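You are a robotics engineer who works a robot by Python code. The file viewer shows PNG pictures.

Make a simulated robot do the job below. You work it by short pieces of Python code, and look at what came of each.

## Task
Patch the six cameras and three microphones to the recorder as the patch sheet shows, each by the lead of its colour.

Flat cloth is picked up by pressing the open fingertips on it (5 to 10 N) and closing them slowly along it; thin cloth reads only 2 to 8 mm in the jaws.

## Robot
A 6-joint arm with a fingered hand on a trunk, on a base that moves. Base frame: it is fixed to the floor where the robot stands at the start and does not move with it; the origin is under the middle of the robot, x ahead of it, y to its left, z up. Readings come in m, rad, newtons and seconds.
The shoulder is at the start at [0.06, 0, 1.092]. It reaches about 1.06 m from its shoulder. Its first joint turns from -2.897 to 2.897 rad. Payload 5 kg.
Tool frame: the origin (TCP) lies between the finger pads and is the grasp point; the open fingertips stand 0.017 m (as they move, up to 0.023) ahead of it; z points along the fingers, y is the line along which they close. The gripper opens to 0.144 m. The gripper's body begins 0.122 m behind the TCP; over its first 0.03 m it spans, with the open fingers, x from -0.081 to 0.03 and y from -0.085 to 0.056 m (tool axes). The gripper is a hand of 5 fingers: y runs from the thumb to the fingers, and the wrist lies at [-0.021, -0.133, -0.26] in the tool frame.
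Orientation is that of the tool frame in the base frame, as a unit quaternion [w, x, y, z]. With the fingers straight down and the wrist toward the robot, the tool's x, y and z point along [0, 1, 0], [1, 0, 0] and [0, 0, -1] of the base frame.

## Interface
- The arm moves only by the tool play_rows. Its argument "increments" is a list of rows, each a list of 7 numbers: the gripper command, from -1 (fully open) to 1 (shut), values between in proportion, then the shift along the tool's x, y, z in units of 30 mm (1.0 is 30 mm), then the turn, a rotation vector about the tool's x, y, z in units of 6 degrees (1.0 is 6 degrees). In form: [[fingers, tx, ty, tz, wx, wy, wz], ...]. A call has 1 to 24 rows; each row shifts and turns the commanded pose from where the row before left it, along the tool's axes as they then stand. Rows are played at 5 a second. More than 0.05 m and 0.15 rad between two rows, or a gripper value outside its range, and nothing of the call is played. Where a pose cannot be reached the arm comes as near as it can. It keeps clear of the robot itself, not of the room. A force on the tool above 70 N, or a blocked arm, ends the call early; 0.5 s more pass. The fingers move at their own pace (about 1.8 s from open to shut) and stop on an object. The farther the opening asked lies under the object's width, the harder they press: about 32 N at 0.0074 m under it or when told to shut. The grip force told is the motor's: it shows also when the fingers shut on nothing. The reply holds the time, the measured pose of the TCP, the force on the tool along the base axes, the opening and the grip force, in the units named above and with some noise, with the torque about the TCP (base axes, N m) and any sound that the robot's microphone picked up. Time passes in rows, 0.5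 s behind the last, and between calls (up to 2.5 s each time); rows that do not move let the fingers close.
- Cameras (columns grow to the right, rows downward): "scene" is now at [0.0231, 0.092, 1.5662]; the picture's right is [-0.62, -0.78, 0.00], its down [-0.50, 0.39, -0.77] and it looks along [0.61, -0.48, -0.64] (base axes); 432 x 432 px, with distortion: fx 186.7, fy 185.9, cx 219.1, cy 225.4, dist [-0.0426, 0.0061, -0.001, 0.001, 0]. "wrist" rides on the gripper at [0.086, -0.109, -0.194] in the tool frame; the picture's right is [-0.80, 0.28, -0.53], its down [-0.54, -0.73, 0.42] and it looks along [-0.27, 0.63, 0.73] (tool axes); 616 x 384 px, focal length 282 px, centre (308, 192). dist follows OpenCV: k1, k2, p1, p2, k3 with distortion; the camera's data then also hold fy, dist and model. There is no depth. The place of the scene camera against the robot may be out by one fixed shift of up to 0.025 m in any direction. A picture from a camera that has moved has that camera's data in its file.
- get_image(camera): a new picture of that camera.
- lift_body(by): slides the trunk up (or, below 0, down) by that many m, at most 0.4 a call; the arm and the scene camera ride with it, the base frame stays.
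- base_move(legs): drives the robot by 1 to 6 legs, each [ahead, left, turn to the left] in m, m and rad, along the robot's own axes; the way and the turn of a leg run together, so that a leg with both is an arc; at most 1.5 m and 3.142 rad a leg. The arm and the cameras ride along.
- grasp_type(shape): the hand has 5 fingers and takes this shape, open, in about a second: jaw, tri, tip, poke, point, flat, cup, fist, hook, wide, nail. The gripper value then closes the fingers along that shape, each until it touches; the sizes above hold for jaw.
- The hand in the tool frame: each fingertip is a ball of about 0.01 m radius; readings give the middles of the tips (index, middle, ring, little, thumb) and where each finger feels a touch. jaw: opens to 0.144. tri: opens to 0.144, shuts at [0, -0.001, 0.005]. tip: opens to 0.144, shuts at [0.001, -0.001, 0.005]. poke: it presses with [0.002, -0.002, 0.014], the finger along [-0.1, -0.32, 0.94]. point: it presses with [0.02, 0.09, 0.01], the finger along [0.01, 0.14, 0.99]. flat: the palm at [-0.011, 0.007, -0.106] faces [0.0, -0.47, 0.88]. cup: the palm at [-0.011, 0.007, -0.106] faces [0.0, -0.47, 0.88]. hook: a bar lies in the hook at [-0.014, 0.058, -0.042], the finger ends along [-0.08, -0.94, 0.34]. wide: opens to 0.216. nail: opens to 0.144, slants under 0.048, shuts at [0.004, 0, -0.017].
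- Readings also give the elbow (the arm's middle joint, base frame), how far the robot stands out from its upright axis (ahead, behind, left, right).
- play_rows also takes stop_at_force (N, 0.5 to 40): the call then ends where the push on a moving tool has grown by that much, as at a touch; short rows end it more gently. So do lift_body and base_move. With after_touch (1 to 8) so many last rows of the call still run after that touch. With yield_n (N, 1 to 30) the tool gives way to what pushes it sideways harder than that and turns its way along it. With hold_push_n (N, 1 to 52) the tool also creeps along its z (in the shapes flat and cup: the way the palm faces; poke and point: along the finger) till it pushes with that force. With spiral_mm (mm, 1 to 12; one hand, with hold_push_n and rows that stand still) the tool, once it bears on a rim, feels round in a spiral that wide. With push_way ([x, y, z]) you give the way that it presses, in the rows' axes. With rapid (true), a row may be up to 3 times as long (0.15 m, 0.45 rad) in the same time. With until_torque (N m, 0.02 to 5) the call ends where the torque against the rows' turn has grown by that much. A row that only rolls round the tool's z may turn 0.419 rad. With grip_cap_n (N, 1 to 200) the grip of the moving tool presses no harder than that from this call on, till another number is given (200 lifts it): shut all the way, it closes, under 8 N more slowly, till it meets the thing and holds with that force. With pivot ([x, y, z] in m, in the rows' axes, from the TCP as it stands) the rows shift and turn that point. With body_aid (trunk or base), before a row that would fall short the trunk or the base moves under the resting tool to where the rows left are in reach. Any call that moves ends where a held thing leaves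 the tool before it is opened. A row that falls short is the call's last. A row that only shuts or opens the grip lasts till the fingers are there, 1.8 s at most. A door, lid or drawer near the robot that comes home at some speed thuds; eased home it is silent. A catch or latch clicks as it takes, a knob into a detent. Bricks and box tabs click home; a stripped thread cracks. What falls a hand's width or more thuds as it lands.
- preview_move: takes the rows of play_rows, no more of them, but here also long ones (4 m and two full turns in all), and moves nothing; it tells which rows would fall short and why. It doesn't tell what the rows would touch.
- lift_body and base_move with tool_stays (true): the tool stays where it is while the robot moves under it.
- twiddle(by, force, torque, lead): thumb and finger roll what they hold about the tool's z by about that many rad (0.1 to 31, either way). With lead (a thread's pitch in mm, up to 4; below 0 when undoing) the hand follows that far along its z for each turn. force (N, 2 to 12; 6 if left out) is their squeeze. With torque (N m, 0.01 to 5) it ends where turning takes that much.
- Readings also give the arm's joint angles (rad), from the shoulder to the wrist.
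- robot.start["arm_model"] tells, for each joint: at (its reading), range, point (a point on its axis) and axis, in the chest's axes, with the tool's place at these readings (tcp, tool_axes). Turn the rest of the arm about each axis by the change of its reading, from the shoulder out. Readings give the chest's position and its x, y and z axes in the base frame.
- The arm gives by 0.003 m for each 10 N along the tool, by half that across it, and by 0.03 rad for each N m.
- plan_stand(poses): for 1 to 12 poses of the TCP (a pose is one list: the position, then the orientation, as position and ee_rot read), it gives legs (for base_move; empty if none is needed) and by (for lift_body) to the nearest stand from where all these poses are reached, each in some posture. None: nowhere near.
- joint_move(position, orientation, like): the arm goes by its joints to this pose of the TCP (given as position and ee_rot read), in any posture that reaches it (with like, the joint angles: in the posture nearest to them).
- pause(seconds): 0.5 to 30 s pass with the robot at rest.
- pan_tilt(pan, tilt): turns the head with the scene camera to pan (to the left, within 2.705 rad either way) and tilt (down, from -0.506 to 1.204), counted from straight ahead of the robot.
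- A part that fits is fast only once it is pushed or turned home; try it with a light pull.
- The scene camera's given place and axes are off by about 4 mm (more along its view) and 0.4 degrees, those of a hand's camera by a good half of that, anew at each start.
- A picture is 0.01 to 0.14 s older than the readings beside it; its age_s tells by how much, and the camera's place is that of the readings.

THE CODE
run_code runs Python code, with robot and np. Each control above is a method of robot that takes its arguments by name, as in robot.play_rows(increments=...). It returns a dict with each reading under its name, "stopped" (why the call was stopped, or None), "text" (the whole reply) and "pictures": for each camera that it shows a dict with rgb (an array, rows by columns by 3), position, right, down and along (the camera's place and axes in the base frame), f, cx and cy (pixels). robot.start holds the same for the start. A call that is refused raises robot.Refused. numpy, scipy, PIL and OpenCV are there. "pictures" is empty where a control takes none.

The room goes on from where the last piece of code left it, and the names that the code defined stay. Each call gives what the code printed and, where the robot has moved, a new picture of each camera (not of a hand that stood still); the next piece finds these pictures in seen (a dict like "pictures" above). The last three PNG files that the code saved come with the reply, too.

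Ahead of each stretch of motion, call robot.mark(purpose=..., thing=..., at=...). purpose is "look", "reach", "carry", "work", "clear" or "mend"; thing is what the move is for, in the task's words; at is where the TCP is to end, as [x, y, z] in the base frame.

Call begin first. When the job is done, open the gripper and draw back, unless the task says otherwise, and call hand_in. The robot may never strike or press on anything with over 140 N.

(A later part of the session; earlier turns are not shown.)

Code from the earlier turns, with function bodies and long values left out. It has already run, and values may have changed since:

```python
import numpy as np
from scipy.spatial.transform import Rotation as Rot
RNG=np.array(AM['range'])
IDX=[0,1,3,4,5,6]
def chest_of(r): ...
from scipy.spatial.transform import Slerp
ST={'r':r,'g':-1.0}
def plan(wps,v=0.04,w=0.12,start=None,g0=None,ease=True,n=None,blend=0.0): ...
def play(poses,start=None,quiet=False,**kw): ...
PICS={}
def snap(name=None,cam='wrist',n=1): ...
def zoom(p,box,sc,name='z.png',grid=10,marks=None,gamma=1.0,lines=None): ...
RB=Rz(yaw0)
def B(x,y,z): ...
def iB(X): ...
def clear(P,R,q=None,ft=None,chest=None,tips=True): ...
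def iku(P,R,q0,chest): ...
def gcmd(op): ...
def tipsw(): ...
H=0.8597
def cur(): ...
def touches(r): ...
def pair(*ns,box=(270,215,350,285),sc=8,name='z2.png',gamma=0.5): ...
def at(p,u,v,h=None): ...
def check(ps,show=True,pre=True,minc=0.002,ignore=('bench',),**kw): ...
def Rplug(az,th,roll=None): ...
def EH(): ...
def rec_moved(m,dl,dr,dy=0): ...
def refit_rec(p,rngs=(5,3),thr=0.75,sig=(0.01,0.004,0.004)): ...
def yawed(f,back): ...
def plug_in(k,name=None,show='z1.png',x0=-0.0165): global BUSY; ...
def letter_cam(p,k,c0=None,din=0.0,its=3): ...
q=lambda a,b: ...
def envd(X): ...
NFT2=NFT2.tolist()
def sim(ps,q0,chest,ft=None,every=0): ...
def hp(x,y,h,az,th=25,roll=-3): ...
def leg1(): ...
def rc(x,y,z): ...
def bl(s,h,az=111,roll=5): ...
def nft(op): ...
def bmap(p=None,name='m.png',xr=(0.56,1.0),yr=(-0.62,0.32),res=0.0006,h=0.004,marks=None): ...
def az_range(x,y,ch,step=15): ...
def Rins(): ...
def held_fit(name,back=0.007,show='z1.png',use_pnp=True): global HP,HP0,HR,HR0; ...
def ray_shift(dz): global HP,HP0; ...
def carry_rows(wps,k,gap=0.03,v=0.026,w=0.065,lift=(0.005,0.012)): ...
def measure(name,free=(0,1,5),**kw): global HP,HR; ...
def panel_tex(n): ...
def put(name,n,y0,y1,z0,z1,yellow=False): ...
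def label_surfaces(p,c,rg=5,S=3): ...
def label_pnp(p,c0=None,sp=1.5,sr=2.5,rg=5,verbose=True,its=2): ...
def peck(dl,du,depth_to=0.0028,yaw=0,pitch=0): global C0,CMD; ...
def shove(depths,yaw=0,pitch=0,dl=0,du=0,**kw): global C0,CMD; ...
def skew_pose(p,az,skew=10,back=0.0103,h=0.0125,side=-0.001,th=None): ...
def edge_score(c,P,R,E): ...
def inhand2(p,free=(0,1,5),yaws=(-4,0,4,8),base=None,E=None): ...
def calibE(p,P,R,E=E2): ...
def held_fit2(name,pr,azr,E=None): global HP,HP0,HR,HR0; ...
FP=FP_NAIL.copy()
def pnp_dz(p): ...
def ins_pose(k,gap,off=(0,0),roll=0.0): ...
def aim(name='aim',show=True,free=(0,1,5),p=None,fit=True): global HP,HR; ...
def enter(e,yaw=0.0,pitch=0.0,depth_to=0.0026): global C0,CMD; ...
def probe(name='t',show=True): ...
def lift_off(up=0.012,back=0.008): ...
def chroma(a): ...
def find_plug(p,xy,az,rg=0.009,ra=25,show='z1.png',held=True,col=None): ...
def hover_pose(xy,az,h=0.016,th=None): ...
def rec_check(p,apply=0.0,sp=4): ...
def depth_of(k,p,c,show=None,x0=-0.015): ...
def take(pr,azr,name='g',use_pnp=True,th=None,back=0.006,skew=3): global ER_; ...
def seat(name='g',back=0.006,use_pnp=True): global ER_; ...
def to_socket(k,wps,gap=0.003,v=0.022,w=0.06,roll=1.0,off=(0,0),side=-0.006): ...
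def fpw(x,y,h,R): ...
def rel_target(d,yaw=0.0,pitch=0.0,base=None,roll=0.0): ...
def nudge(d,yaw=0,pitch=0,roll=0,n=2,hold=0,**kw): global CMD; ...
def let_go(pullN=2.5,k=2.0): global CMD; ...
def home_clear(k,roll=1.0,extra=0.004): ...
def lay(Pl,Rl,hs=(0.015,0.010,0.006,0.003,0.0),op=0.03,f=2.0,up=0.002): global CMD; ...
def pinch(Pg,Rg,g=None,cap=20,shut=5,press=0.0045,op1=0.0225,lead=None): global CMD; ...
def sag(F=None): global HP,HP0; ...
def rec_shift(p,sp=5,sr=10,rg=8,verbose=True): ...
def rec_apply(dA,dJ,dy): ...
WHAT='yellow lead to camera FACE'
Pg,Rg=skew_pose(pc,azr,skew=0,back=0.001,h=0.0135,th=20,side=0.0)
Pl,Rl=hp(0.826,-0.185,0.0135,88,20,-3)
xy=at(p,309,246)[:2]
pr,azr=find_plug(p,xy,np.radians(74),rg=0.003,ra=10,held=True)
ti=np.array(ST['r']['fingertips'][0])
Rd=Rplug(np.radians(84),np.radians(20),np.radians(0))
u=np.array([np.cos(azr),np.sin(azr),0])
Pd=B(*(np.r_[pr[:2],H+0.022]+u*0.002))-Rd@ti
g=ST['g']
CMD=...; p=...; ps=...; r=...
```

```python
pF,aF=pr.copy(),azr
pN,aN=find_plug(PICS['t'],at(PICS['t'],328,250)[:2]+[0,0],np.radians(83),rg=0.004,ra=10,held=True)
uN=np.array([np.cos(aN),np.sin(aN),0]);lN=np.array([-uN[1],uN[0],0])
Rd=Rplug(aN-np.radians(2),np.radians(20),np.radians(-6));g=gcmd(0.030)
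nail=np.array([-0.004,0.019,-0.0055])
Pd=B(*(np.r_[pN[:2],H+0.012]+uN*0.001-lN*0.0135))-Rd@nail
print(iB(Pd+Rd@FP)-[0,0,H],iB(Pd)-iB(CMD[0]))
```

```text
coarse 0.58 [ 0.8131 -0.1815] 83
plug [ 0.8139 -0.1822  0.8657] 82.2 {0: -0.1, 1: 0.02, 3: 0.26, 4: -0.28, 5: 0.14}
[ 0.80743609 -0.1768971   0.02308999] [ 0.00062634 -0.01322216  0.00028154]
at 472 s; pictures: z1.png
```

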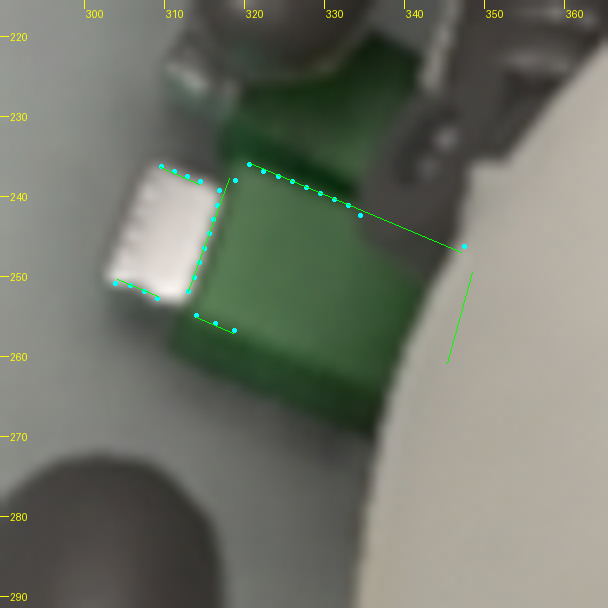

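```python
g0=ST['g']
ps=[(CMD[0]+[0,0,0.003],CMD[1],(g0+g)/2),((CMD[0]+Pd)/2+[0,0,0.003],Rd,g),(Pd+[0,0,0.002],Rd,g),(Pd-[0,0,0.001],Rd,g),(Pd-[0,0,0.003],Rd,g),(Pd-[0,0,0.004],Rd,gcmd(0.025)),(Pd-[0,0,0.0055],Rd,gcmd(0.021)),(Pd-[0,0,0.006],Rd,gcmd(0.021))]
robot.mark(purpose='work',thing='green lead: part its two plugs',at=Pd.tolist())
r=play(ps,start=CMD,grip_cap_n=6);CMD=ps[-1][:2];touches(r);print(tipsw()-[0,0,H])
p=snap('t',n=3);zoom(p,(255,175,365,305),6,'z2.png',gamma=0.7)
```

```text
t:474.5 | position:[0.7225, -0.4062, 0.8638] | ft_force:[-1.8, 0.8, 4.6] | ft_torque:[-0.08, -0.04, 0.01] | opening:0.0198 | finger_force:0.0 | joint angles:[0.232, 0.01, 0.0, 2.318, 1.36, 0.374, -1.363] | stopped:  | ['touch: [[-0.0027, 0.0194, -0.0081], -, -, -, -]']
touch world [[0.8276, -0.183, 0.0128], None, None, None, None]
[[ 0.8263 -0.1787  0.0243]
 [ 0.7857 -0.1731  0.021 ]]
at 475 s; pictures: scene, wrist, z2.png
```

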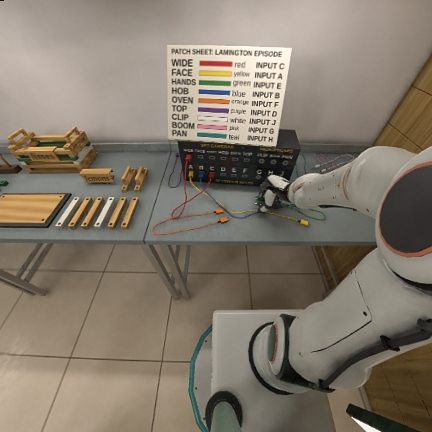

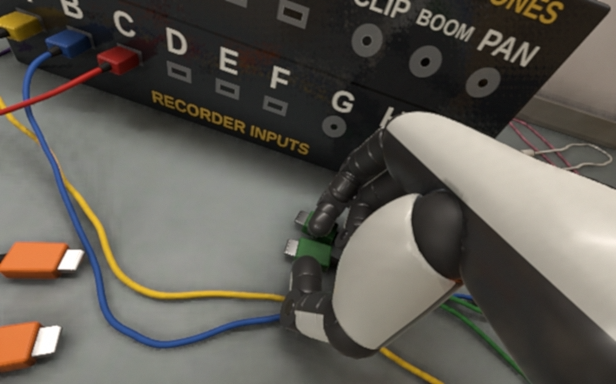

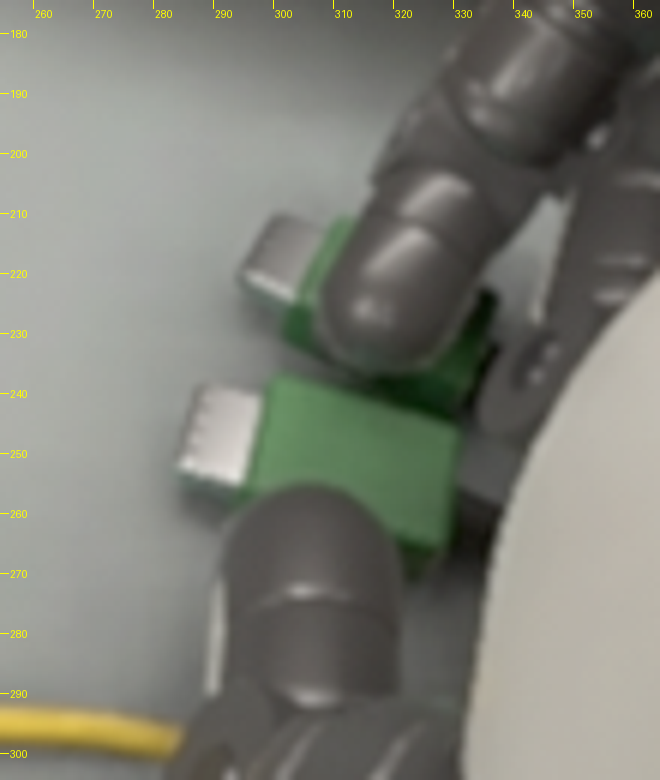

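```python
P=CMD[0];L=RB@lN;U_=RB@uN;g=ST['g']
ps=[(P+L*0.003+[0,0,0.0005],Rd,g),(P+L*0.008+[0,0,0.0005],Rd,g),(P+L*0.012+U_*0.002,Rd,g),(P+L*0.013+U_*0.002,Rd,1),(P+L*0.013+U_*0.002,Rd,1),(P+L*0.013+U_*0.002,Rd,1)]
r=play(ps,start=CMD,grip_cap_n=5);CMD=ps[-1][:2];touches(r);print(tipsw()-[0,0,H])
p=snap('t',n=3);zoom(p,(255,175,365,305),6,'z2.png',gamma=0.7)
```

```text
t:476.4 | position:[0.7116, -0.4004, 0.8619] | ft_force:[-0.2, -1.0, 0.4] | mean force:[-0.04, -0.45, 1.07] | ft_torque:[0.02, 0.01, 0.03] | opening:0.0146 | finger_force:5.1 | joint angles:[0.229, -0.017, 0.0, 2.354, 1.372, 0.37, -1.372] | stopped:  | ['touch: [[-0.0017, 0.0089, -0.008], -, -, -, [-0.0015, -0.0106, -0.0087]]']
touch world [[0.8054, -0.1779, 0.01], None, None, None, [0.7862, -0.1746, 0.0087]]
[[ 0.8127 -0.1756  0.0188]
 [ 0.7767 -0.1712  0.0167]]
at 476 s; pictures: scene, wrist, z2.png
```

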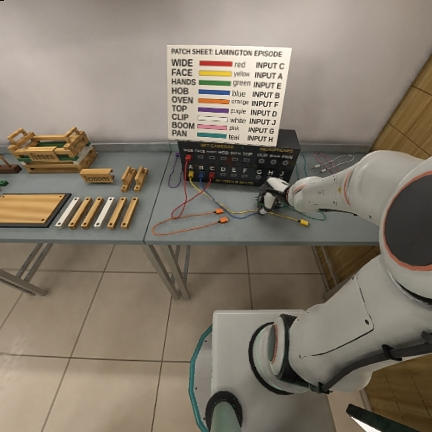

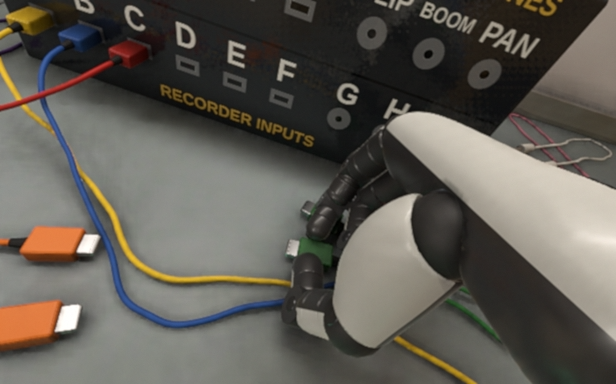

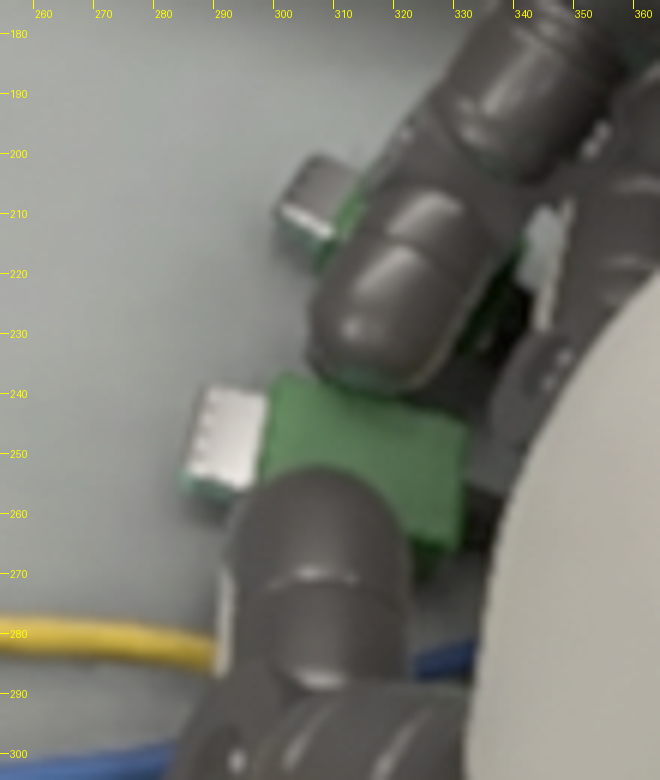

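```python
Pl,Rl=hp(0.832,-0.112,0.018,62,20,-3)
ps=[(CMD[0]+[0,0,0.004],CMD[1],1)]
ps+=plan([(CMD[0]+[0,0,0.008]+U_*0.025,CMD[1],1),(Pl+[0,0,0.006],Rl,1)],v=0.016,w=0.06,start=ps[-1][:2],g0=1,blend=1.0)
if check(ps):
    robot.mark(purpose='carry',thing='green lead: part its two plugs',at=Pl.tolist())
    r=play(ps,start=CMD);CMD=ps[-1][:2]
    lay(Pl,Rl,hs=(0.003,0.001,-0.001),op=0.03,up=0.004)
    p=snap('t',n=3);zoom(p,(255,175,365,305),6,'z2.png',gamma=0.7);bmap()
    ch=chest_of(ST['r'])
    for az in (-100,-110,-120):
        for th in (25,15,5):
            P,R=hp(0.705,-0.335,0.016,az,th,0);q,e=iku(P,R,[0.03,0.37,0,1.72,-1.16,2.03,2.49],ch);print(az,th,np.round(q[IDX],2),round(e,4),{k:round(v,3) for k,v in clear(P,R,q,ft=NFT2,chest=ch).items() if v<0.03})
```

```text
10 rows; ikerr 0.0 max dq 0.95 end q [-0.09  0.01  2.27 -1.    0.18  1.55] {'bench': (0.009, 0), 'rec': (0.039, 9)}
would fall short: row 7, 8, 9 (row 7: the arm can't take that pose from this posture; short by 0.005 m and 0.035 rad; another posture of the arm reaches the last pose; with body_aid the robot looks for a place from which the rows are in reach)
fingertips at the last pose, as now bent (base frame): [[0.775, -0.364, 0.884], [0.732, -0.37, 0.932], [0.711, -0.385, 0.934], [0.698, -0.398, 0.937], [0.748, -0.34, 0.884]]
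NOT OK
at 476 s; pictures: scene, wrist
```

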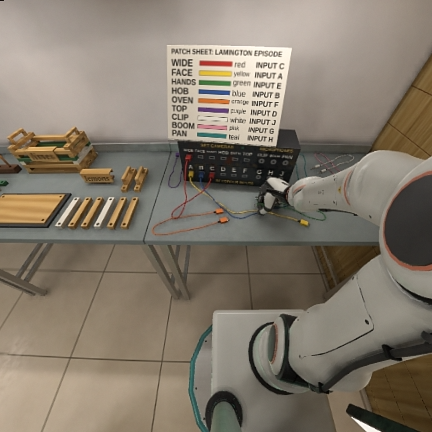

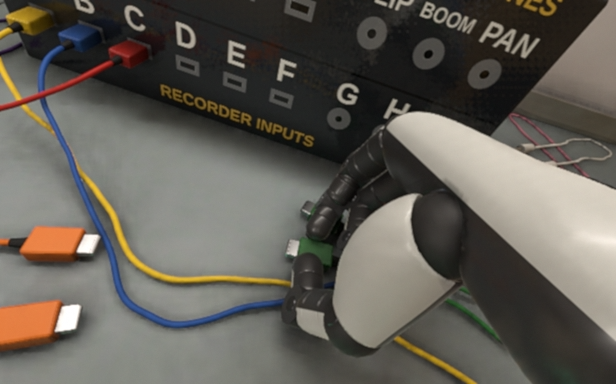

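```python
Pl,Rl=hp(0.822,-0.112,0.018,84,20,-1)
ps=[(CMD[0]+[0,0,0.004],CMD[1],1)]
ps+=plan([(CMD[0]+[0,0,0.008]+U_*0.025,Rl,1),(Pl+[0,0,0.006],Rl,1)],v=0.016,w=0.06,start=ps[-1][:2],g0=1,blend=1.0)
if check(ps):
    robot.mark(purpose='carry',thing='green lead: part its two plugs',at=Pl.tolist())
    r=play(ps,start=CMD);CMD=ps[-1][:2]
    lay(Pl,Rl,hs=(0.003,0.001,-0.001),op=0.03,up=0.004)
    p=snap('t',n=3);zoom(p,(255,175,365,305),6,'z2.png',gamma=0.7);bmap()
    ch=chest_of(ST['r'])
    for az in (-100,-110,-120):
        for th in (25,15,5):
            P,R=hp(0.705,-0.335,0.016,az,th,0);q,e=iku(P,R,np.array([0.03,0.37,0,1.72,-1.16,2.03,2.49]),ch);print(az,th,np.round(q[IDX],2),round(e,4),{k:round(v,3) for k,v in clear(P,R,q,ft=NFT2,chest=ch).items() if v<0.03})
```

```text
7 rows; ikerr 0.0 max dq 0.19 end q [ 0.07  0.06  2.21  0.89  0.35 -0.81] {'bench': (0.009, 0), 'rec': (0.04, 6)}
t:478.4 | position:[0.7548, -0.3471, 0.8668] | ft_force:[-0.7, 0.9, 0.2] | ft_torque:[-0.01, -0.01, -0.04] | opening:0.0128 | finger_force:2.7 | joint angles:[0.077, 0.054, 0.0, 2.211, 0.892, 0.356, -0.805] | stopped:  | ['touch: [[-0.0025, 0.0086, -0.0078], -, -, -, [-0.0012, -0.0112, -0.0085]]']
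laid at h 0.02 stopped in row 3: th
-100 25 [ 0.11  0.53  1.59 -1.04  2.13  2.69] 0.0 {'bench': 0.005, 'rec': 0.009, 'sheet': 0.014}
-100 15 [ 0.17  0.51  1.58 -0.94  2.12  2.55] 0.0 {'bench': 0.006, 'rec': 0.021}
-100 5 [ 0.24  0.5   1.57 -0.84  2.13  2.39] 0.0 {'bench': 0.006}
-110 25 [ 0.15  0.58  1.51 -1.01  2.22  2.74] 0.0 {'bench': 0.005, 'rec': -0.007, 'sheet': 0.008}
-110 15 [ 0.21  0.54  1.53 -0.89  2.18  2.63] 0.0 {'bench': 0.006, 'rec': 0.012}
-110 5 [ 0.28  0.52  1.54 -0.78  2.16  2.49] 0.0 {'bench': 0.006}
-120 25 [ 0.2   0.62  1.45 -0.97  2.3   2.8 ] 0.0 {'bench': 0.005, 'rec': -0.017, 'sheet': 0.022}
-120 15 [ 0.26  0.57  1.49 -0.83  2.22  2.72] 0.0 {'bench': 0.006, 'rec': 0.01}
-120 5 [ 0.32  0.53  1.52 -0.7   2.17  2.61] 0.0 {'bench': 0.006}
at 482 s; pictures: scene, wrist, z2.png, m.png
```

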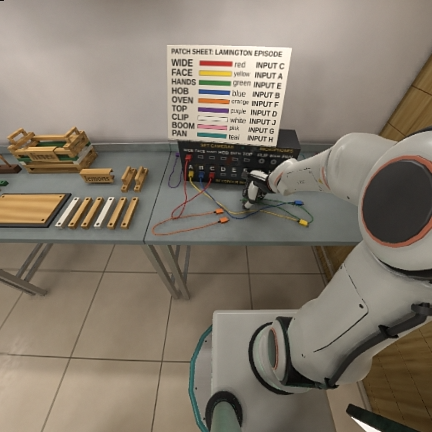

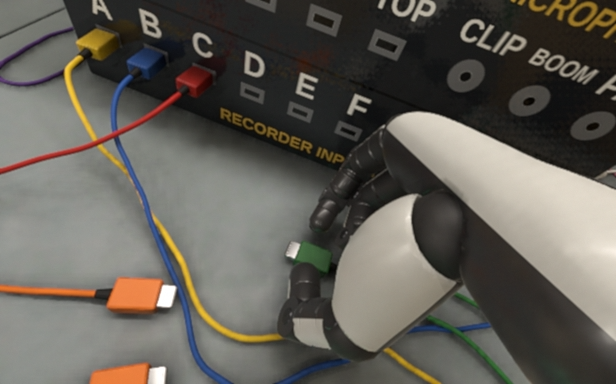

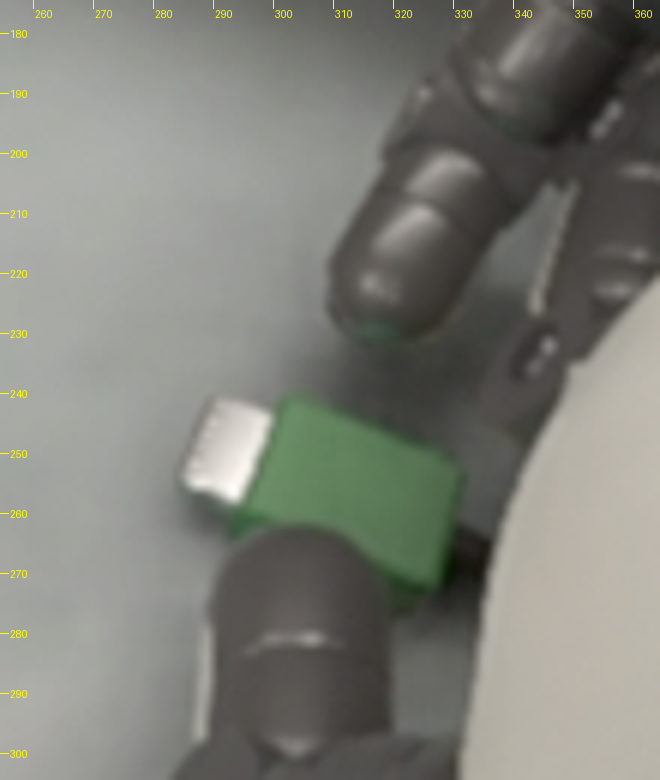

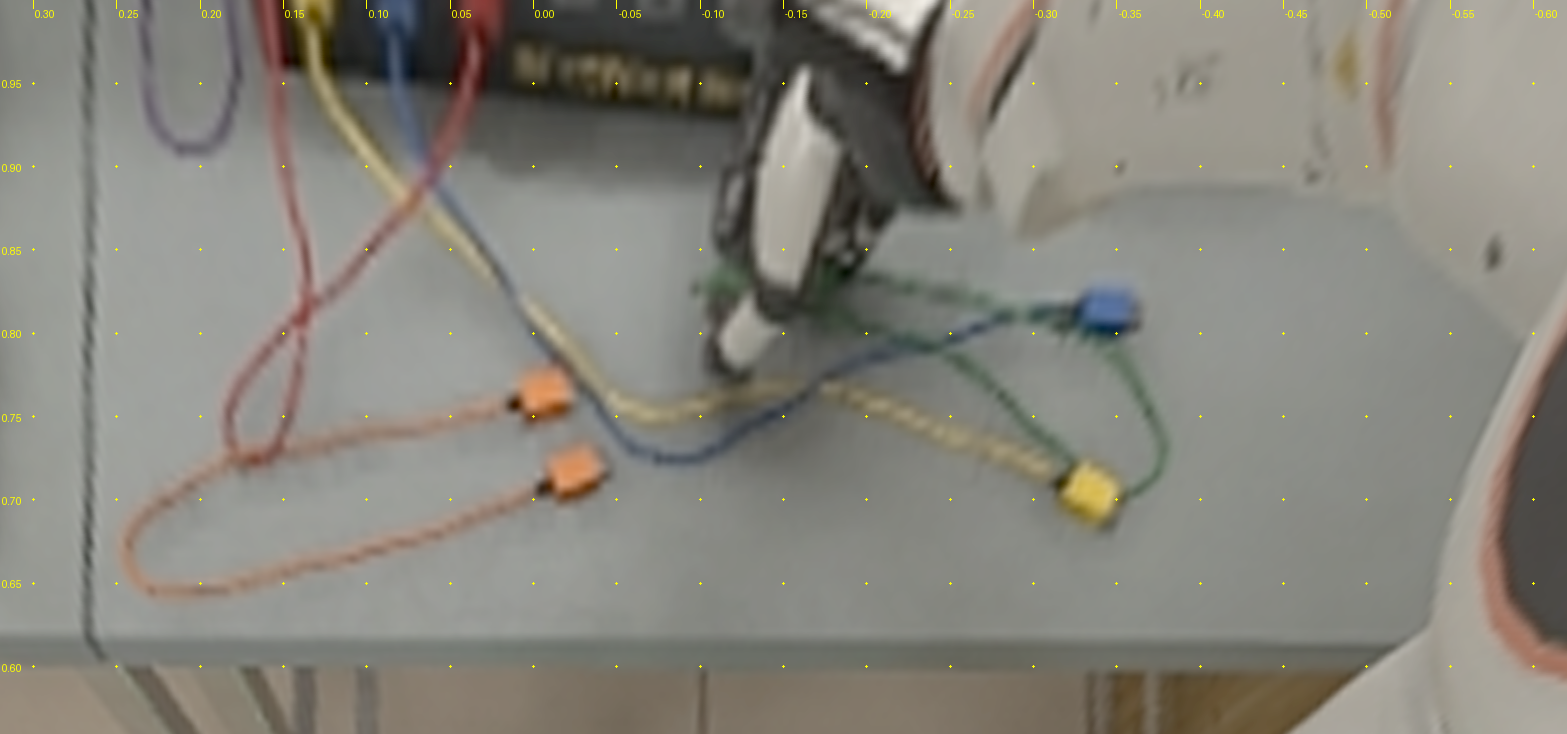

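```python
g=gcmd(0.04)
wp=[(CMD[0]+[0,0,0.015],CMD[1],g),(*hp(0.80,-0.15,0.07,78,8,2),g),(*hp(0.80,-0.19,0.085,35,6,2),g),(*hp(0.74,-0.28,0.08,-45,15,0),g),(*hp(0.70,-0.33,0.048,-110,18,0),g)]
ps=plan(wp,v=0.03,w=0.14,start=CMD,blend=1.2)
if check(ps):
    robot.mark(purpose='reach',thing=WHAT,at=ps[-1][0].tolist())
    r=play(ps,start=CMD);CMD=ps[-1][:2]
    p=snap('h',n=6);zoom(p,(240,190,370,320),7,'z1.png',gamma=0.7)
```

```text
28 rows; ikerr 0.0 max dq 0.47 end q [ 0.19  0.5   1.52 -0.98  2.28  2.6 ] {'bench': (0.024, 0), 'rec': (0.035, 27), 'sheet': (0.042, 25)}
t:488.1 | position:[0.5704, -0.5261, 0.8888] | ft_force:[0.0, -0.1, -0.2] | ft_torque:[0.0, 0.01, 0.01] | opening:0.038 | finger_force:0.1 | joint angles:[0.192, 0.51, 0.0, 1.515, -0.979, 2.281, 2.597] | stopped:  | []
at 488 s; pictures: scene, wrist, z1.png
```

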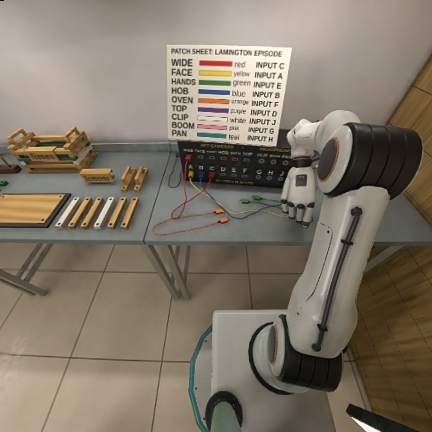

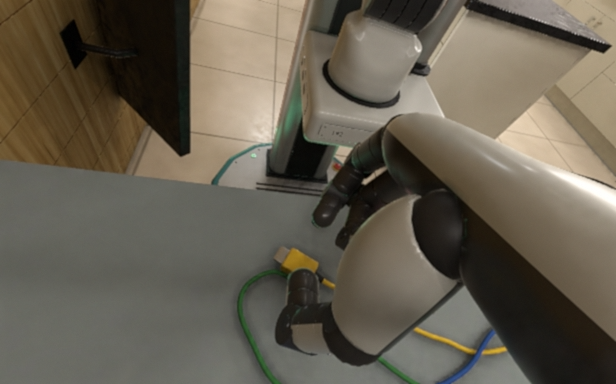

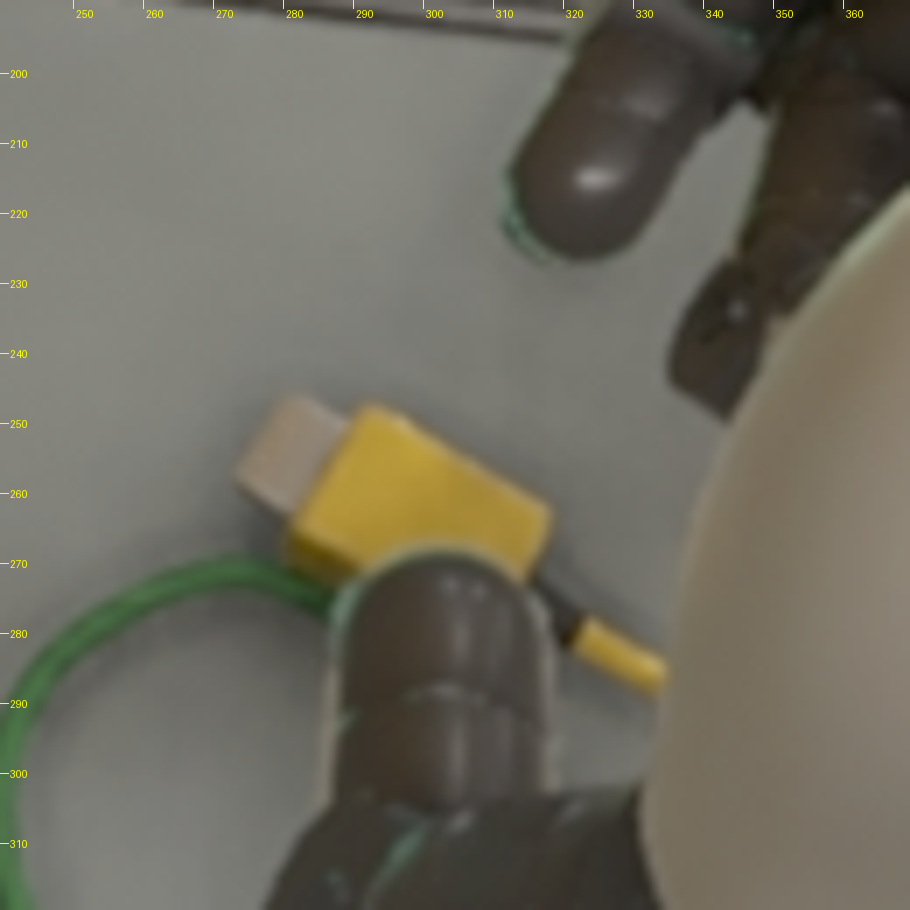

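```python
xy=at(p,299,261)[:2];pr,azr=find_plug(p,xy,np.radians(-122),rg=0.004,ra=15,held=True)
ROLL=np.radians(1.5);TH=np.radians(28)
u=np.array([np.cos(azr),np.sin(azr),0]);l=np.array([-u[1],u[0],0])
ch=chest_of(ST['r'])
for d in (0,0.02,0.028):
    P,R=skew_pose(pr-l*d,azr,skew=2,back=0.006);q,e=iku(P,R,np.array(ST['r']['joint angles']),ch);print(d,np.round(q[IDX],2),round(e,4),{k:round(v,3) for k,v in clear(P,R,q,ft=NFT2,chest=ch).items() if v<0.03})
print(RNG[IDX])
```

```text
coarse 0.66 [ 0.7029 -0.3336] -122
plug [ 0.7031 -0.333   0.8657] -119.0 {0: 0.01, 1: -0.03, 2: 0.09, 3: -0.63, 4: -0.79, 5: 0.2}
0 [ 0.15  0.61  1.49 -0.98  2.25  2.86] 0.0 {'bench': 0.002, 'rec': -0.017, 'sheet': 0.0}
0.02 [ 0.14  0.56  1.57 -0.94  2.2   2.91] 0.0 {'bench': 0.002, 'rec': -0.001, 'sheet': 0.01}
0.028 [ 0.13  0.54  1.6  -0.93  2.18  2.92] 0.0 {'bench': 0.002, 'rec': 0.006, 'sheet': 0.015}
[[-2.86234  2.86234]
 [-1.46608  2.05949]
 [ 0.03491  2.56563]
 [-2.86234  2.86234]
 [-2.86234  2.86234]
 [-3.00197  3.00197]]
at 488 s; pictures: z1.png
```

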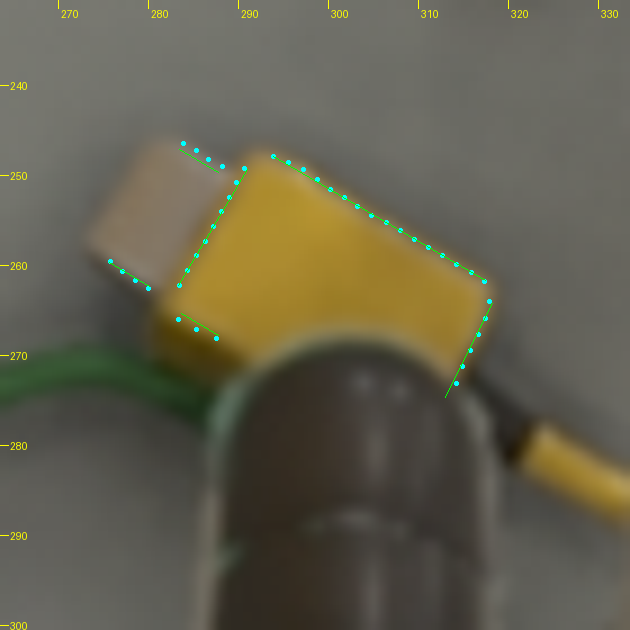

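```python
Rd=Rplug(np.radians(-114),np.radians(16),np.radians(1));Pd=B(*(np.r_[pr[:2],H+0.0185]-u*0.002))-Rd@FP;g=gcmd(0.026)
Pl,Rl=hp(0.662,-0.305,0.0185,-100,18,1)
ps=plan([(Pd+[0,0,0.010],Rd,g)],v=0.01,w=0.05,start=CMD,ease=False)+[(Pd+[0,0,0.004],Rd,g),(Pd,Rd,g),(Pd-[0,0,0.001],Rd,gcmd(0.021)),(Pd-[0,0,0.001],Rd,1),(Pd-[0,0,0.001],Rd,1),(Pd-[0,0,0.001],Rd,1)]
ps2=plan([(Pl,Rl,1)],v=0.012,w=0.05,start=ps[-1][:2],g0=1)
if check(ps+ps2):
    robot.mark(purpose='reach',thing=WHAT,at=Pd.tolist())
    r=play(ps,start=CMD,grip_cap_n=5);CMD=ps[-1][:2];touches(r)
    p=snap('t',n=2);zoom(p,(255,175,365,305),6,'z1.png',gamma=0.7)
    if r['opening']>0.011 and r['finger_force']>2:
        robot.mark(purpose='carry',thing='yellow plug clear of the green cable',at=Pl.tolist())
        r=play(ps2,start=CMD);CMD=ps2[-1][:2]
        g=gcmd(0.034);ps=[(Pl,Rl,g),(Pl+[0,0,0.004],Rl,g)];r=play(ps,start=CMD,grip_cap_n=20,quiet=True);CMD=ps[-1][:2]
        p=snap('h',n=4);pr,azr=find_plug(p,(0.662,-0.307),np.radians(-108),ra=35,show='z2.png')
```

```text
16 rows; ikerr 0.0 max dq 0.05 end q [ 0.11  0.38  1.78 -0.88  2.02  2.7 ] {'bench': (0.006, 9), 'rec': (0.014, 8), 'sheet': (0.046, 10)}
t:491.2 | position:[0.5749, -0.5264, 0.86] | ft_force:[1.1, 0.3, 0.6] | mean force:[0.37, -0.08, 0.42] | ft_torque:[-0.03, -0.04, 0.02] | opening:0.0155 | finger_force:5.2 | joint angles:[0.218, 0.541, 0.0, 1.527, -0.857, 2.171, 2.697] | stopped:  | ['touch: [[0.0031, 0.0089, -0.0135], -, -, -, [-0.0004, -0.011, -0.0107]]']
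touch world [[0.6967, -0.3286, 0.014], None, None, None, [0.716, -0.3343, 0.0107]]
t:493.1 | position:[0.5423, -0.4905, 0.86] | ft_force:[0.3, 0.6, -0.4] | ft_torque:[0.0, -0.08, -0.01] | opening:0.0149 | finger_force:5.7 | joint angles:[0.115, 0.386, 0.0, 1.77, -0.88, 2.023, 2.693] | stopped:  | ['touch: [[0.0022, 0.0078, -0.0112], -, -, -, [-0.0011, -0.0116, -0.0089]]']
coarse 0.8 [ 0.664 -0.312] -123
plug [ 0.664  -0.3116  0.8657] -123.2 {0: 0.0, 1: -0.11, 2: 0.54, 3: -0.8, 4: -0.77, 5: 0.01}
at 495 s; pictures: scene, wrist, z1.png, z2.png
```

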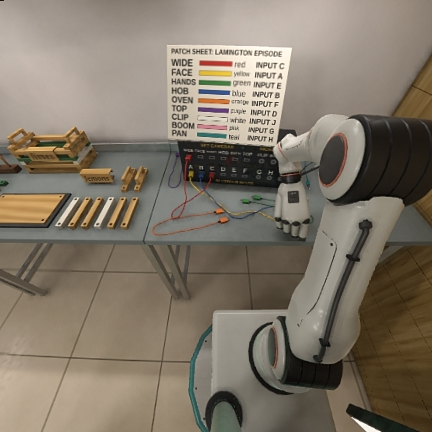

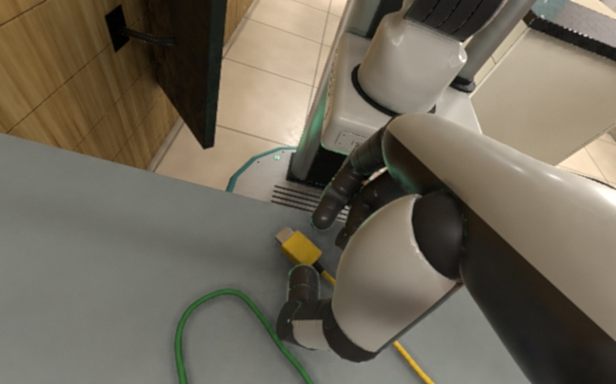

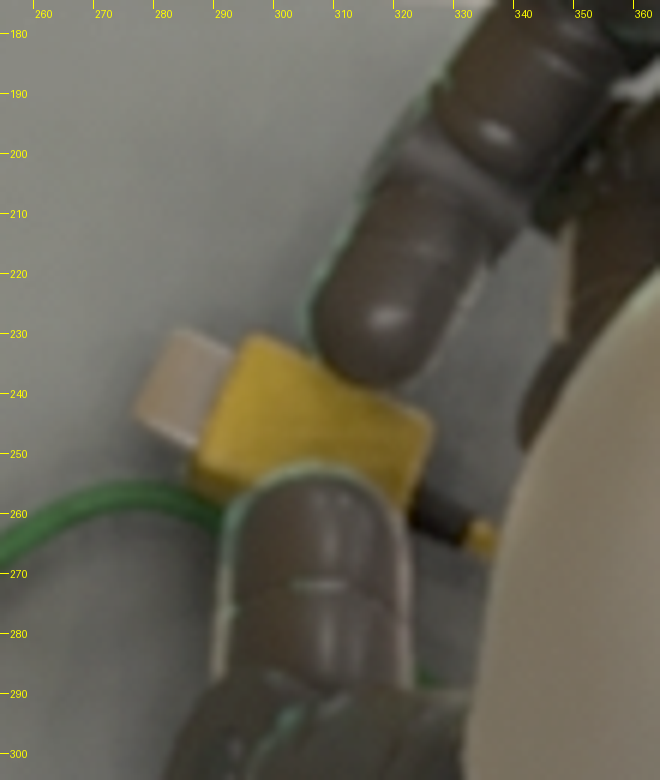

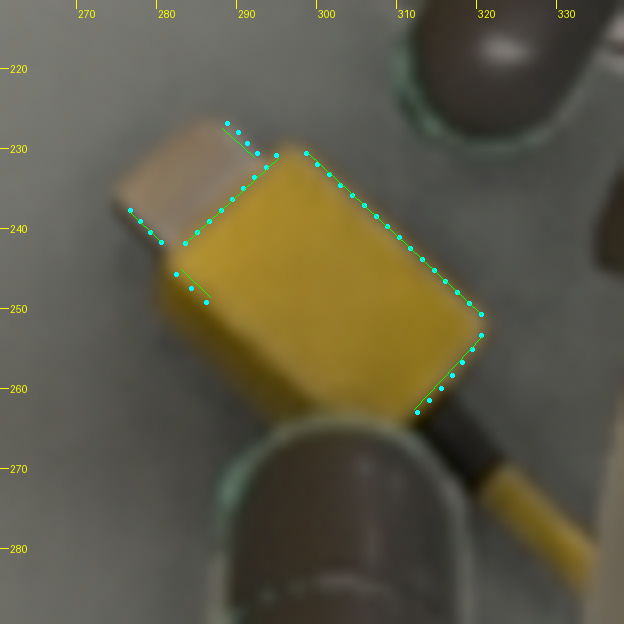

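```python
ROLL=np.radians(3);TH=np.radians(27)
Pg,Rg=skew_pose(pr,azr,skew=4,back=0.006,h=0.0125);g=gcmd(0.03)
ps=plan([(Pg+[0,0,0.011],Rg,g)],v=0.008,w=0.08,start=CMD)
if check(ps+[(Pg,Rg,g)]):
    robot.mark(purpose='reach',thing=WHAT,at=Pg.tolist())
    r=play(ps,start=CMD,quiet=True);CMD=ps[-1][:2]
    p=snap('h',n=3);pr,azr=find_plug(p,pr,azr,rg=0.004,ra=5)
    Pg,Rg=skew_pose(pr,azr,skew=4,back=0.006,h=0.0125)
    if pinch(Pg,Rg,press=0.004): seat(use_pnp=False);zoom(PICS['g'],(255,175,365,295),6,'z2.png',gamma=0.7)
```

```text
8 rows; ikerr 0.0 max dq 0.05 end q [ 0.14  0.49  1.66 -0.86  2.12  2.99] {'bench': (0.0, 7), 'rec': (0.026, 7), 'sheet': (0.034, 7)}
coarse 0.81 [ 0.664  -0.3116] -123
plug [ 0.6631 -0.3115  0.8657] -123.3 {0: -0.01, 1: -0.01, 2: 0.07, 3: -0.52, 4: -0.63, 5: 0.04}
down: F [-0.8, 0.8, 9.7] z 0.8538 [[-0.0006, 0.0184, -0.0118], None, None, None, [0.0038, -0.0098, -0.0184]]
t:499.7 | position:[0.5421, -0.4919, 0.8541] | ft_force:[-1.0, 2.3, 10.7] | mean force:[-0.54, 1.83, 9.48] | ft_torque:[0.13, 0.05, -0.01] | opening:0.0188 | finger_force:20.3 | joint angles:[0.143, 0.492, 0.0, 1.667, -0.853, 2.115, 2.986] | stopped:  | ['touch: [[0.0002, 0.0137, -0.0116], -, -, -, [0.0026, -0.0099, -0.0162]]']
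tool [0.0045, 0.0183, -0.0178] [0.004, -0.0176, -0.0199]
held [ 6.95 -0.12 -5.87] [ 0.   0.  -1.9] {0: -0.12, 1: -0.19, 2: 0.48, 3: 0.14, 4: -0.79, 5: 0.04, 6: -0.08} finger mid [ 0.3 -0.9  2.2]
held now [ 7.  -0.2 -6.5]
at 500 s; pictures: scene, wrist, z1.png, z2.png
```

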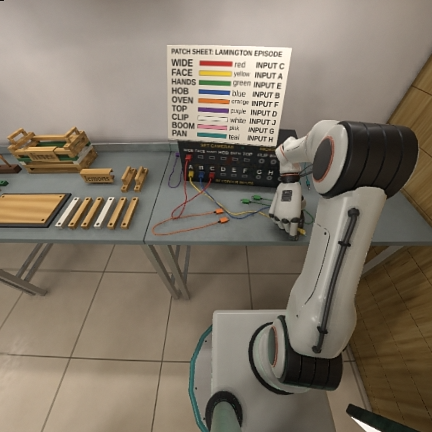

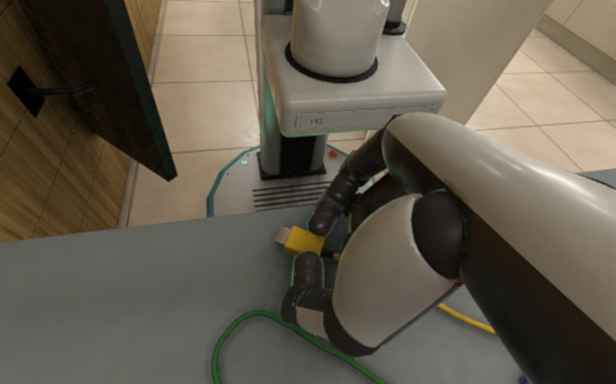

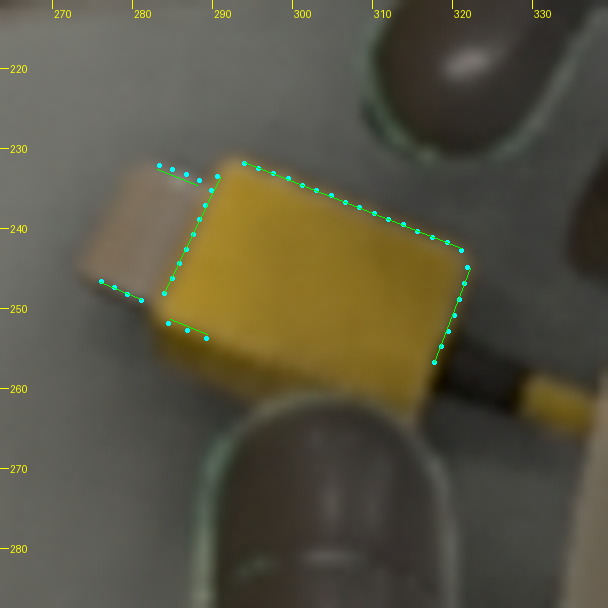

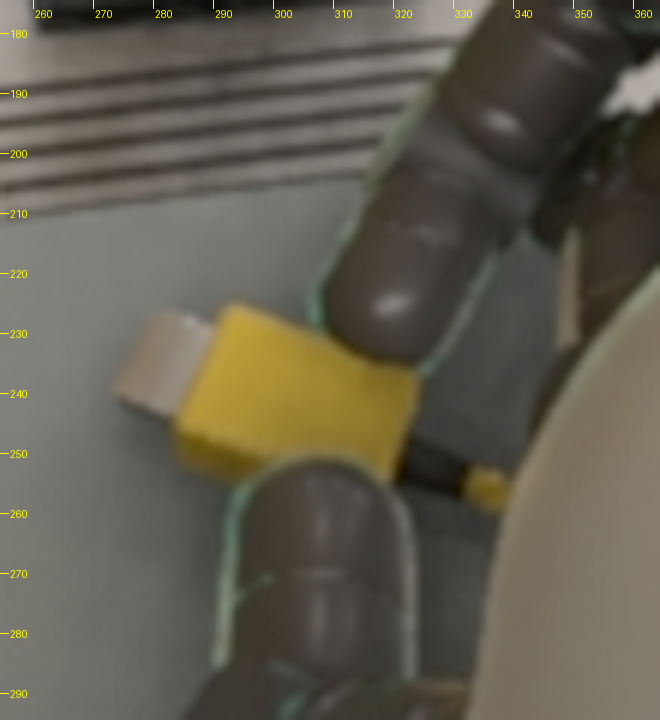

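```python
def ease(to=1.5):
    global CMD
    F=ST['r']['mean force'][2];dz=max(F-to,0)*0.00038
    if dz>0.0006:
        ps=[(CMD[0]+[0,0,dz],CMD[1],1)]*3;r=play(ps,start=CMD,quiet=True);CMD=ps[-1][:2];print('eased to',r['mean force'],r['opening'],r['finger_force'],r['touch'])
ease();seat(use_pnp=False);sag()
home_clear('FACE',0.5)
Ri=ins_pose('FACE',0.003,roll=0.5)[1]
def turn_to(R0,R1,f): return Slerp([0,1],Rot.from_matrix([R0,R1]))(f).as_matrix()
Ra=turn_to(CMD[1],Ri,0.15);Rb=turn_to(CMD[1],Ri,0.5);Rc=turn_to(CMD[1],Ri,0.9)
ps=to_socket('FACE',[(fpw(0.66,-0.26,0.06,Ra),Ra),(fpw(0.70,-0.12,0.10,Rb),Rb),(fpw(0.82,0.03,0.155,Rc),Rc)],roll=0.5,side=-0.006,v=0.028,w=0.1,off=(-0.0003,-0.0007))
ok=check(ps)
```

```text
eased to [0.34, 1.39, 3.17] 0.0179 19.7 [[0.001, 0.0119, -0.0138], None, None, None, [0.0012, -0.0098, -0.0155]]
held [ 7.15  0.2  -6.13] [ 0.  -0.  -1.9] {0: -0.13, 1: -0.13, 2: 0.73, 3: 0.33, 4: -0.56, 5: 0.14, 6: -0.15} finger mid [-0.  -0.6  1.4]
held now [ 7.2  0.2 -6.7]
at home FACE {'rec': 0.006, 'sheet': 0.023} 1.0319001279756668e-13
29 rows; ikerr 0.0 max dq 0.07 end q [-0.63  0.6   1.17 -1.3   1.82  1.96] {'bench': (0.007, 0), 'rec': (0.021, 28), 'sheet': (0.036, 0)}
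at 500 s; pictures: scene, wrist
```

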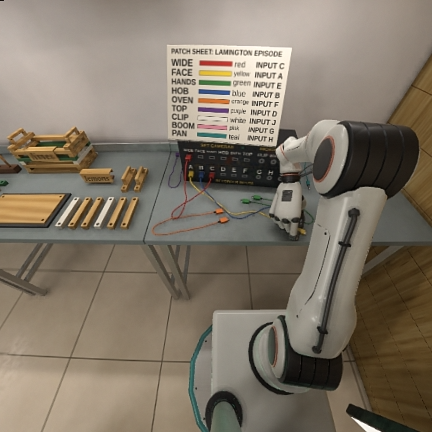

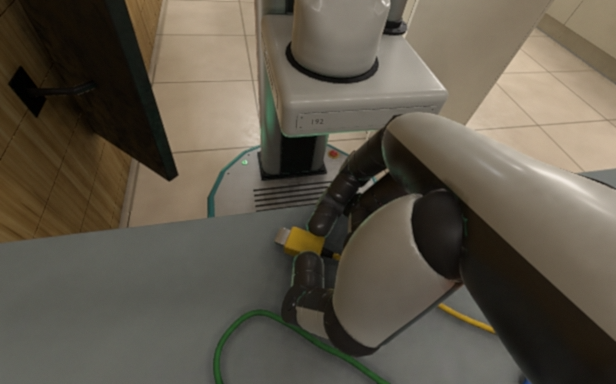

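```python
robot.mark(purpose='carry',thing=WHAT,at=ps[-1][0].tolist())
r=play(ps,start=CMD);CMD=ps[-1][:2]
e,ang=aim();c=label_pnp(PICS['aim']);bmap()
```

```text
t:507.5 | position:[0.906, -0.2015, 0.9844] | ft_force:[0.4, 0.6, 0.6] | ft_torque:[0.0, 0.03, 0.01] | opening:0.0159 | finger_force:8.8 | joint angles:[-0.621, 0.586, 0.0, 1.182, -1.286, 1.806, 1.965] | stopped:  | ['touch: [[0.0049, 0.0096, -0.0165], -, -, -, [0.0032, -0.0098, -0.0167]]']
in hand [0.8 0.8 0. ] [-0.  -1.2  1.4] {0: 0.14, 1: 0.12, 2: -0.16, 3: -0.38, 4: -0.05, 5: 0.15, 6: -0.33, 7: 0.11, 8: -0.05} score [45.1]
in hand [0.7 0.8 0. ] [-0.  -0.   0.9] {0: 0.16, 1: 0.11, 2: -0.12, 3: -0.38, 4: -0.14, 5: 0.14, 6: -0.31, 7: 0.11, 8: -0.19} score [45.0, 45.0]
tip [-2.2 -0.9  0.3] ang [0.6 0.1 0.8] | by reading [-0.6  0.2  0.6] | by cmd [-2.3  0.9 -0.7] F [0.1 0.7 0.6] op 0.0159 thumb x 0.0037
labels WIDE:0.93 HANDS:0.90 HOB:0.92 OVEN:0.83 TOP:0.89 CLIP:0.83 BOOM:0.88 PAN:0.78 F:0.90 G:0.87 H:0.86 J:0.63 SET:0.64 MIC:0.49 | shift [-1.5 -1.2 -1. ] rot [-0.3  2.  -0.8]
at 508 s; pictures: scene, wrist, z2.png, m.png
```

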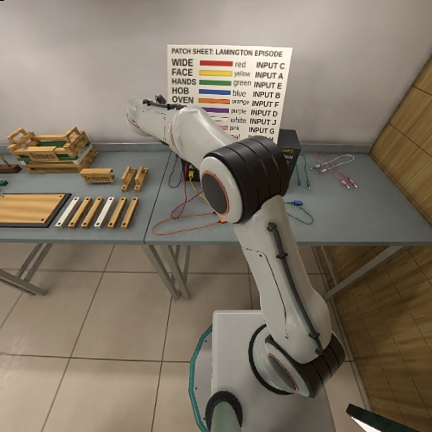

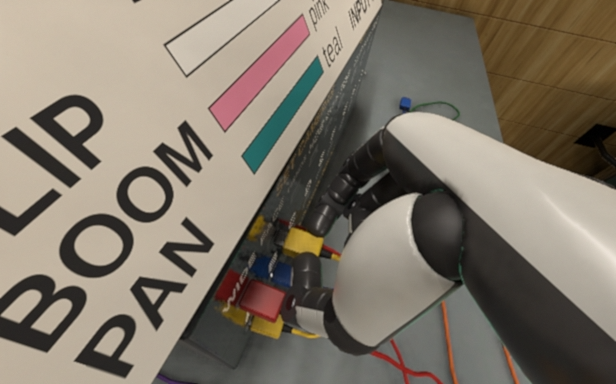

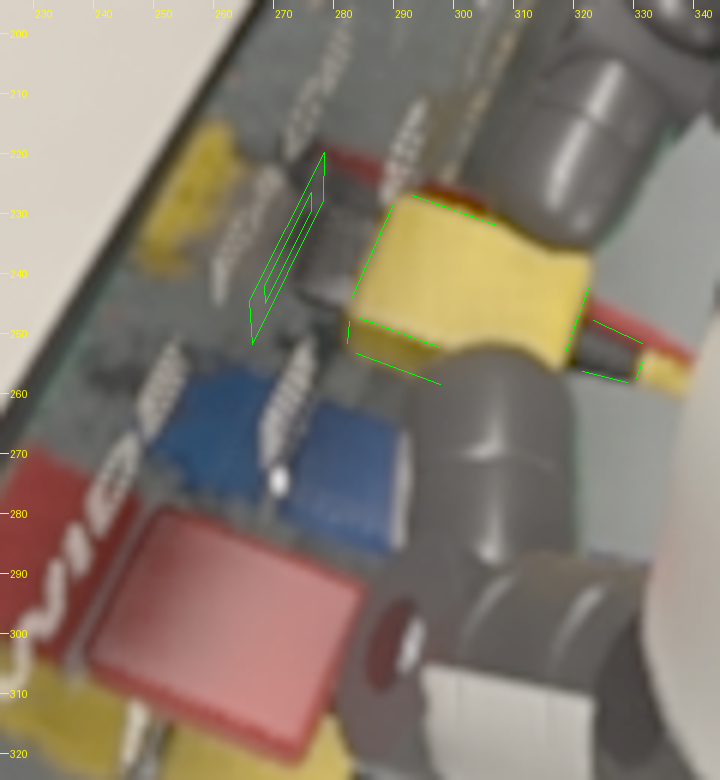

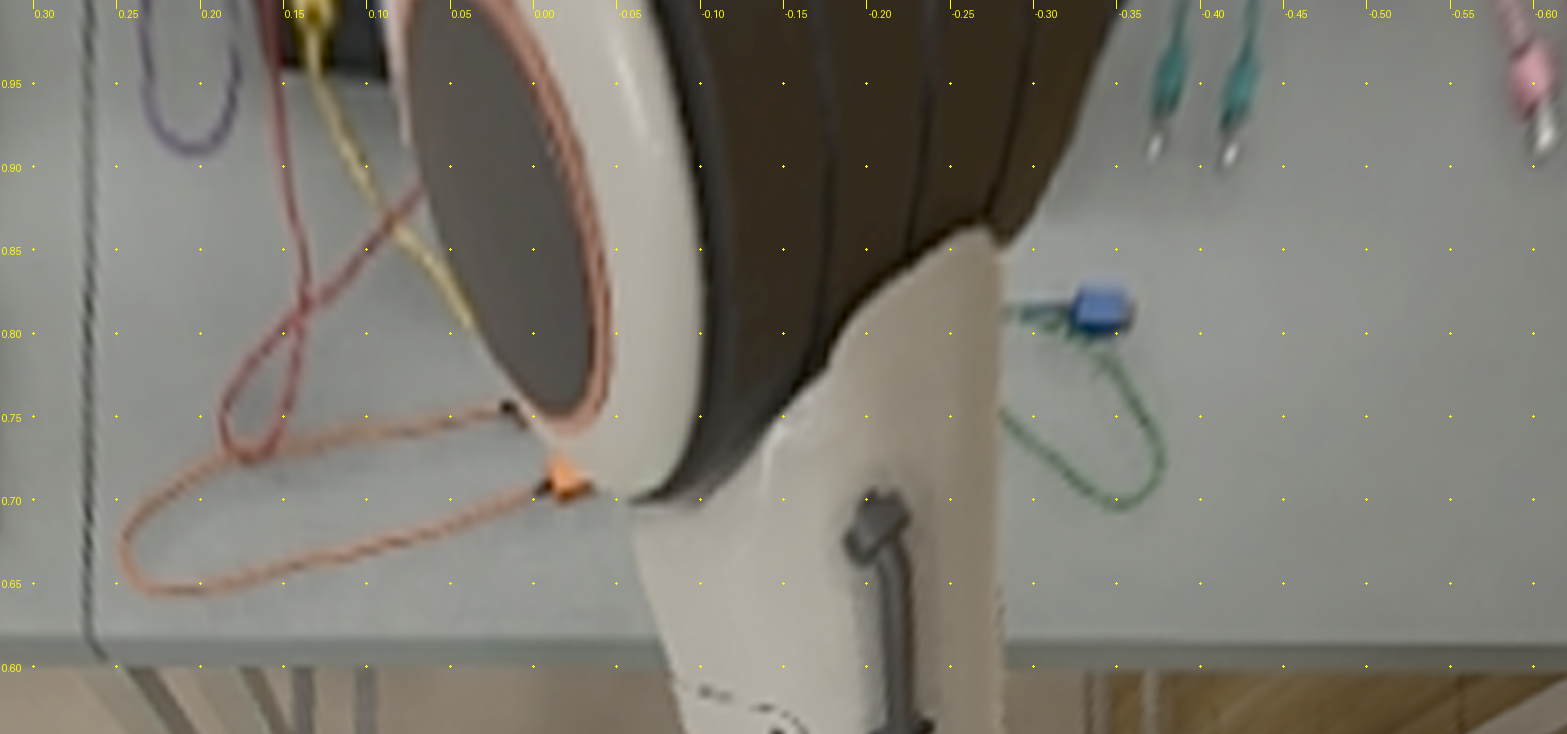

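```python
o=enter(np.array([-0.0022,-0.0007,0.0003]));print(ST['r']['finger_force'],ST['r']['opening'],ST['r']['touch'])
```

```text
F [-4.3 -1.3  0.3] tip [ 1.   0.6 -0.4] yaw 1.9 FP [-29.5  -0.9   6.7] read [-28.9  -0.5   5. ] | slip [-0.4 -0.3 -0. ] 1.0 (42) thumb x 0.003 T [ 0.02 -0.05 -0.02] [] 
20.0 0.0164 [[0.0025, 0.0098, -0.0136], None, None, None, [0.0023, -0.0104, -0.0167]]
at 509 s; pictures: scene, wrist, z1.png
```

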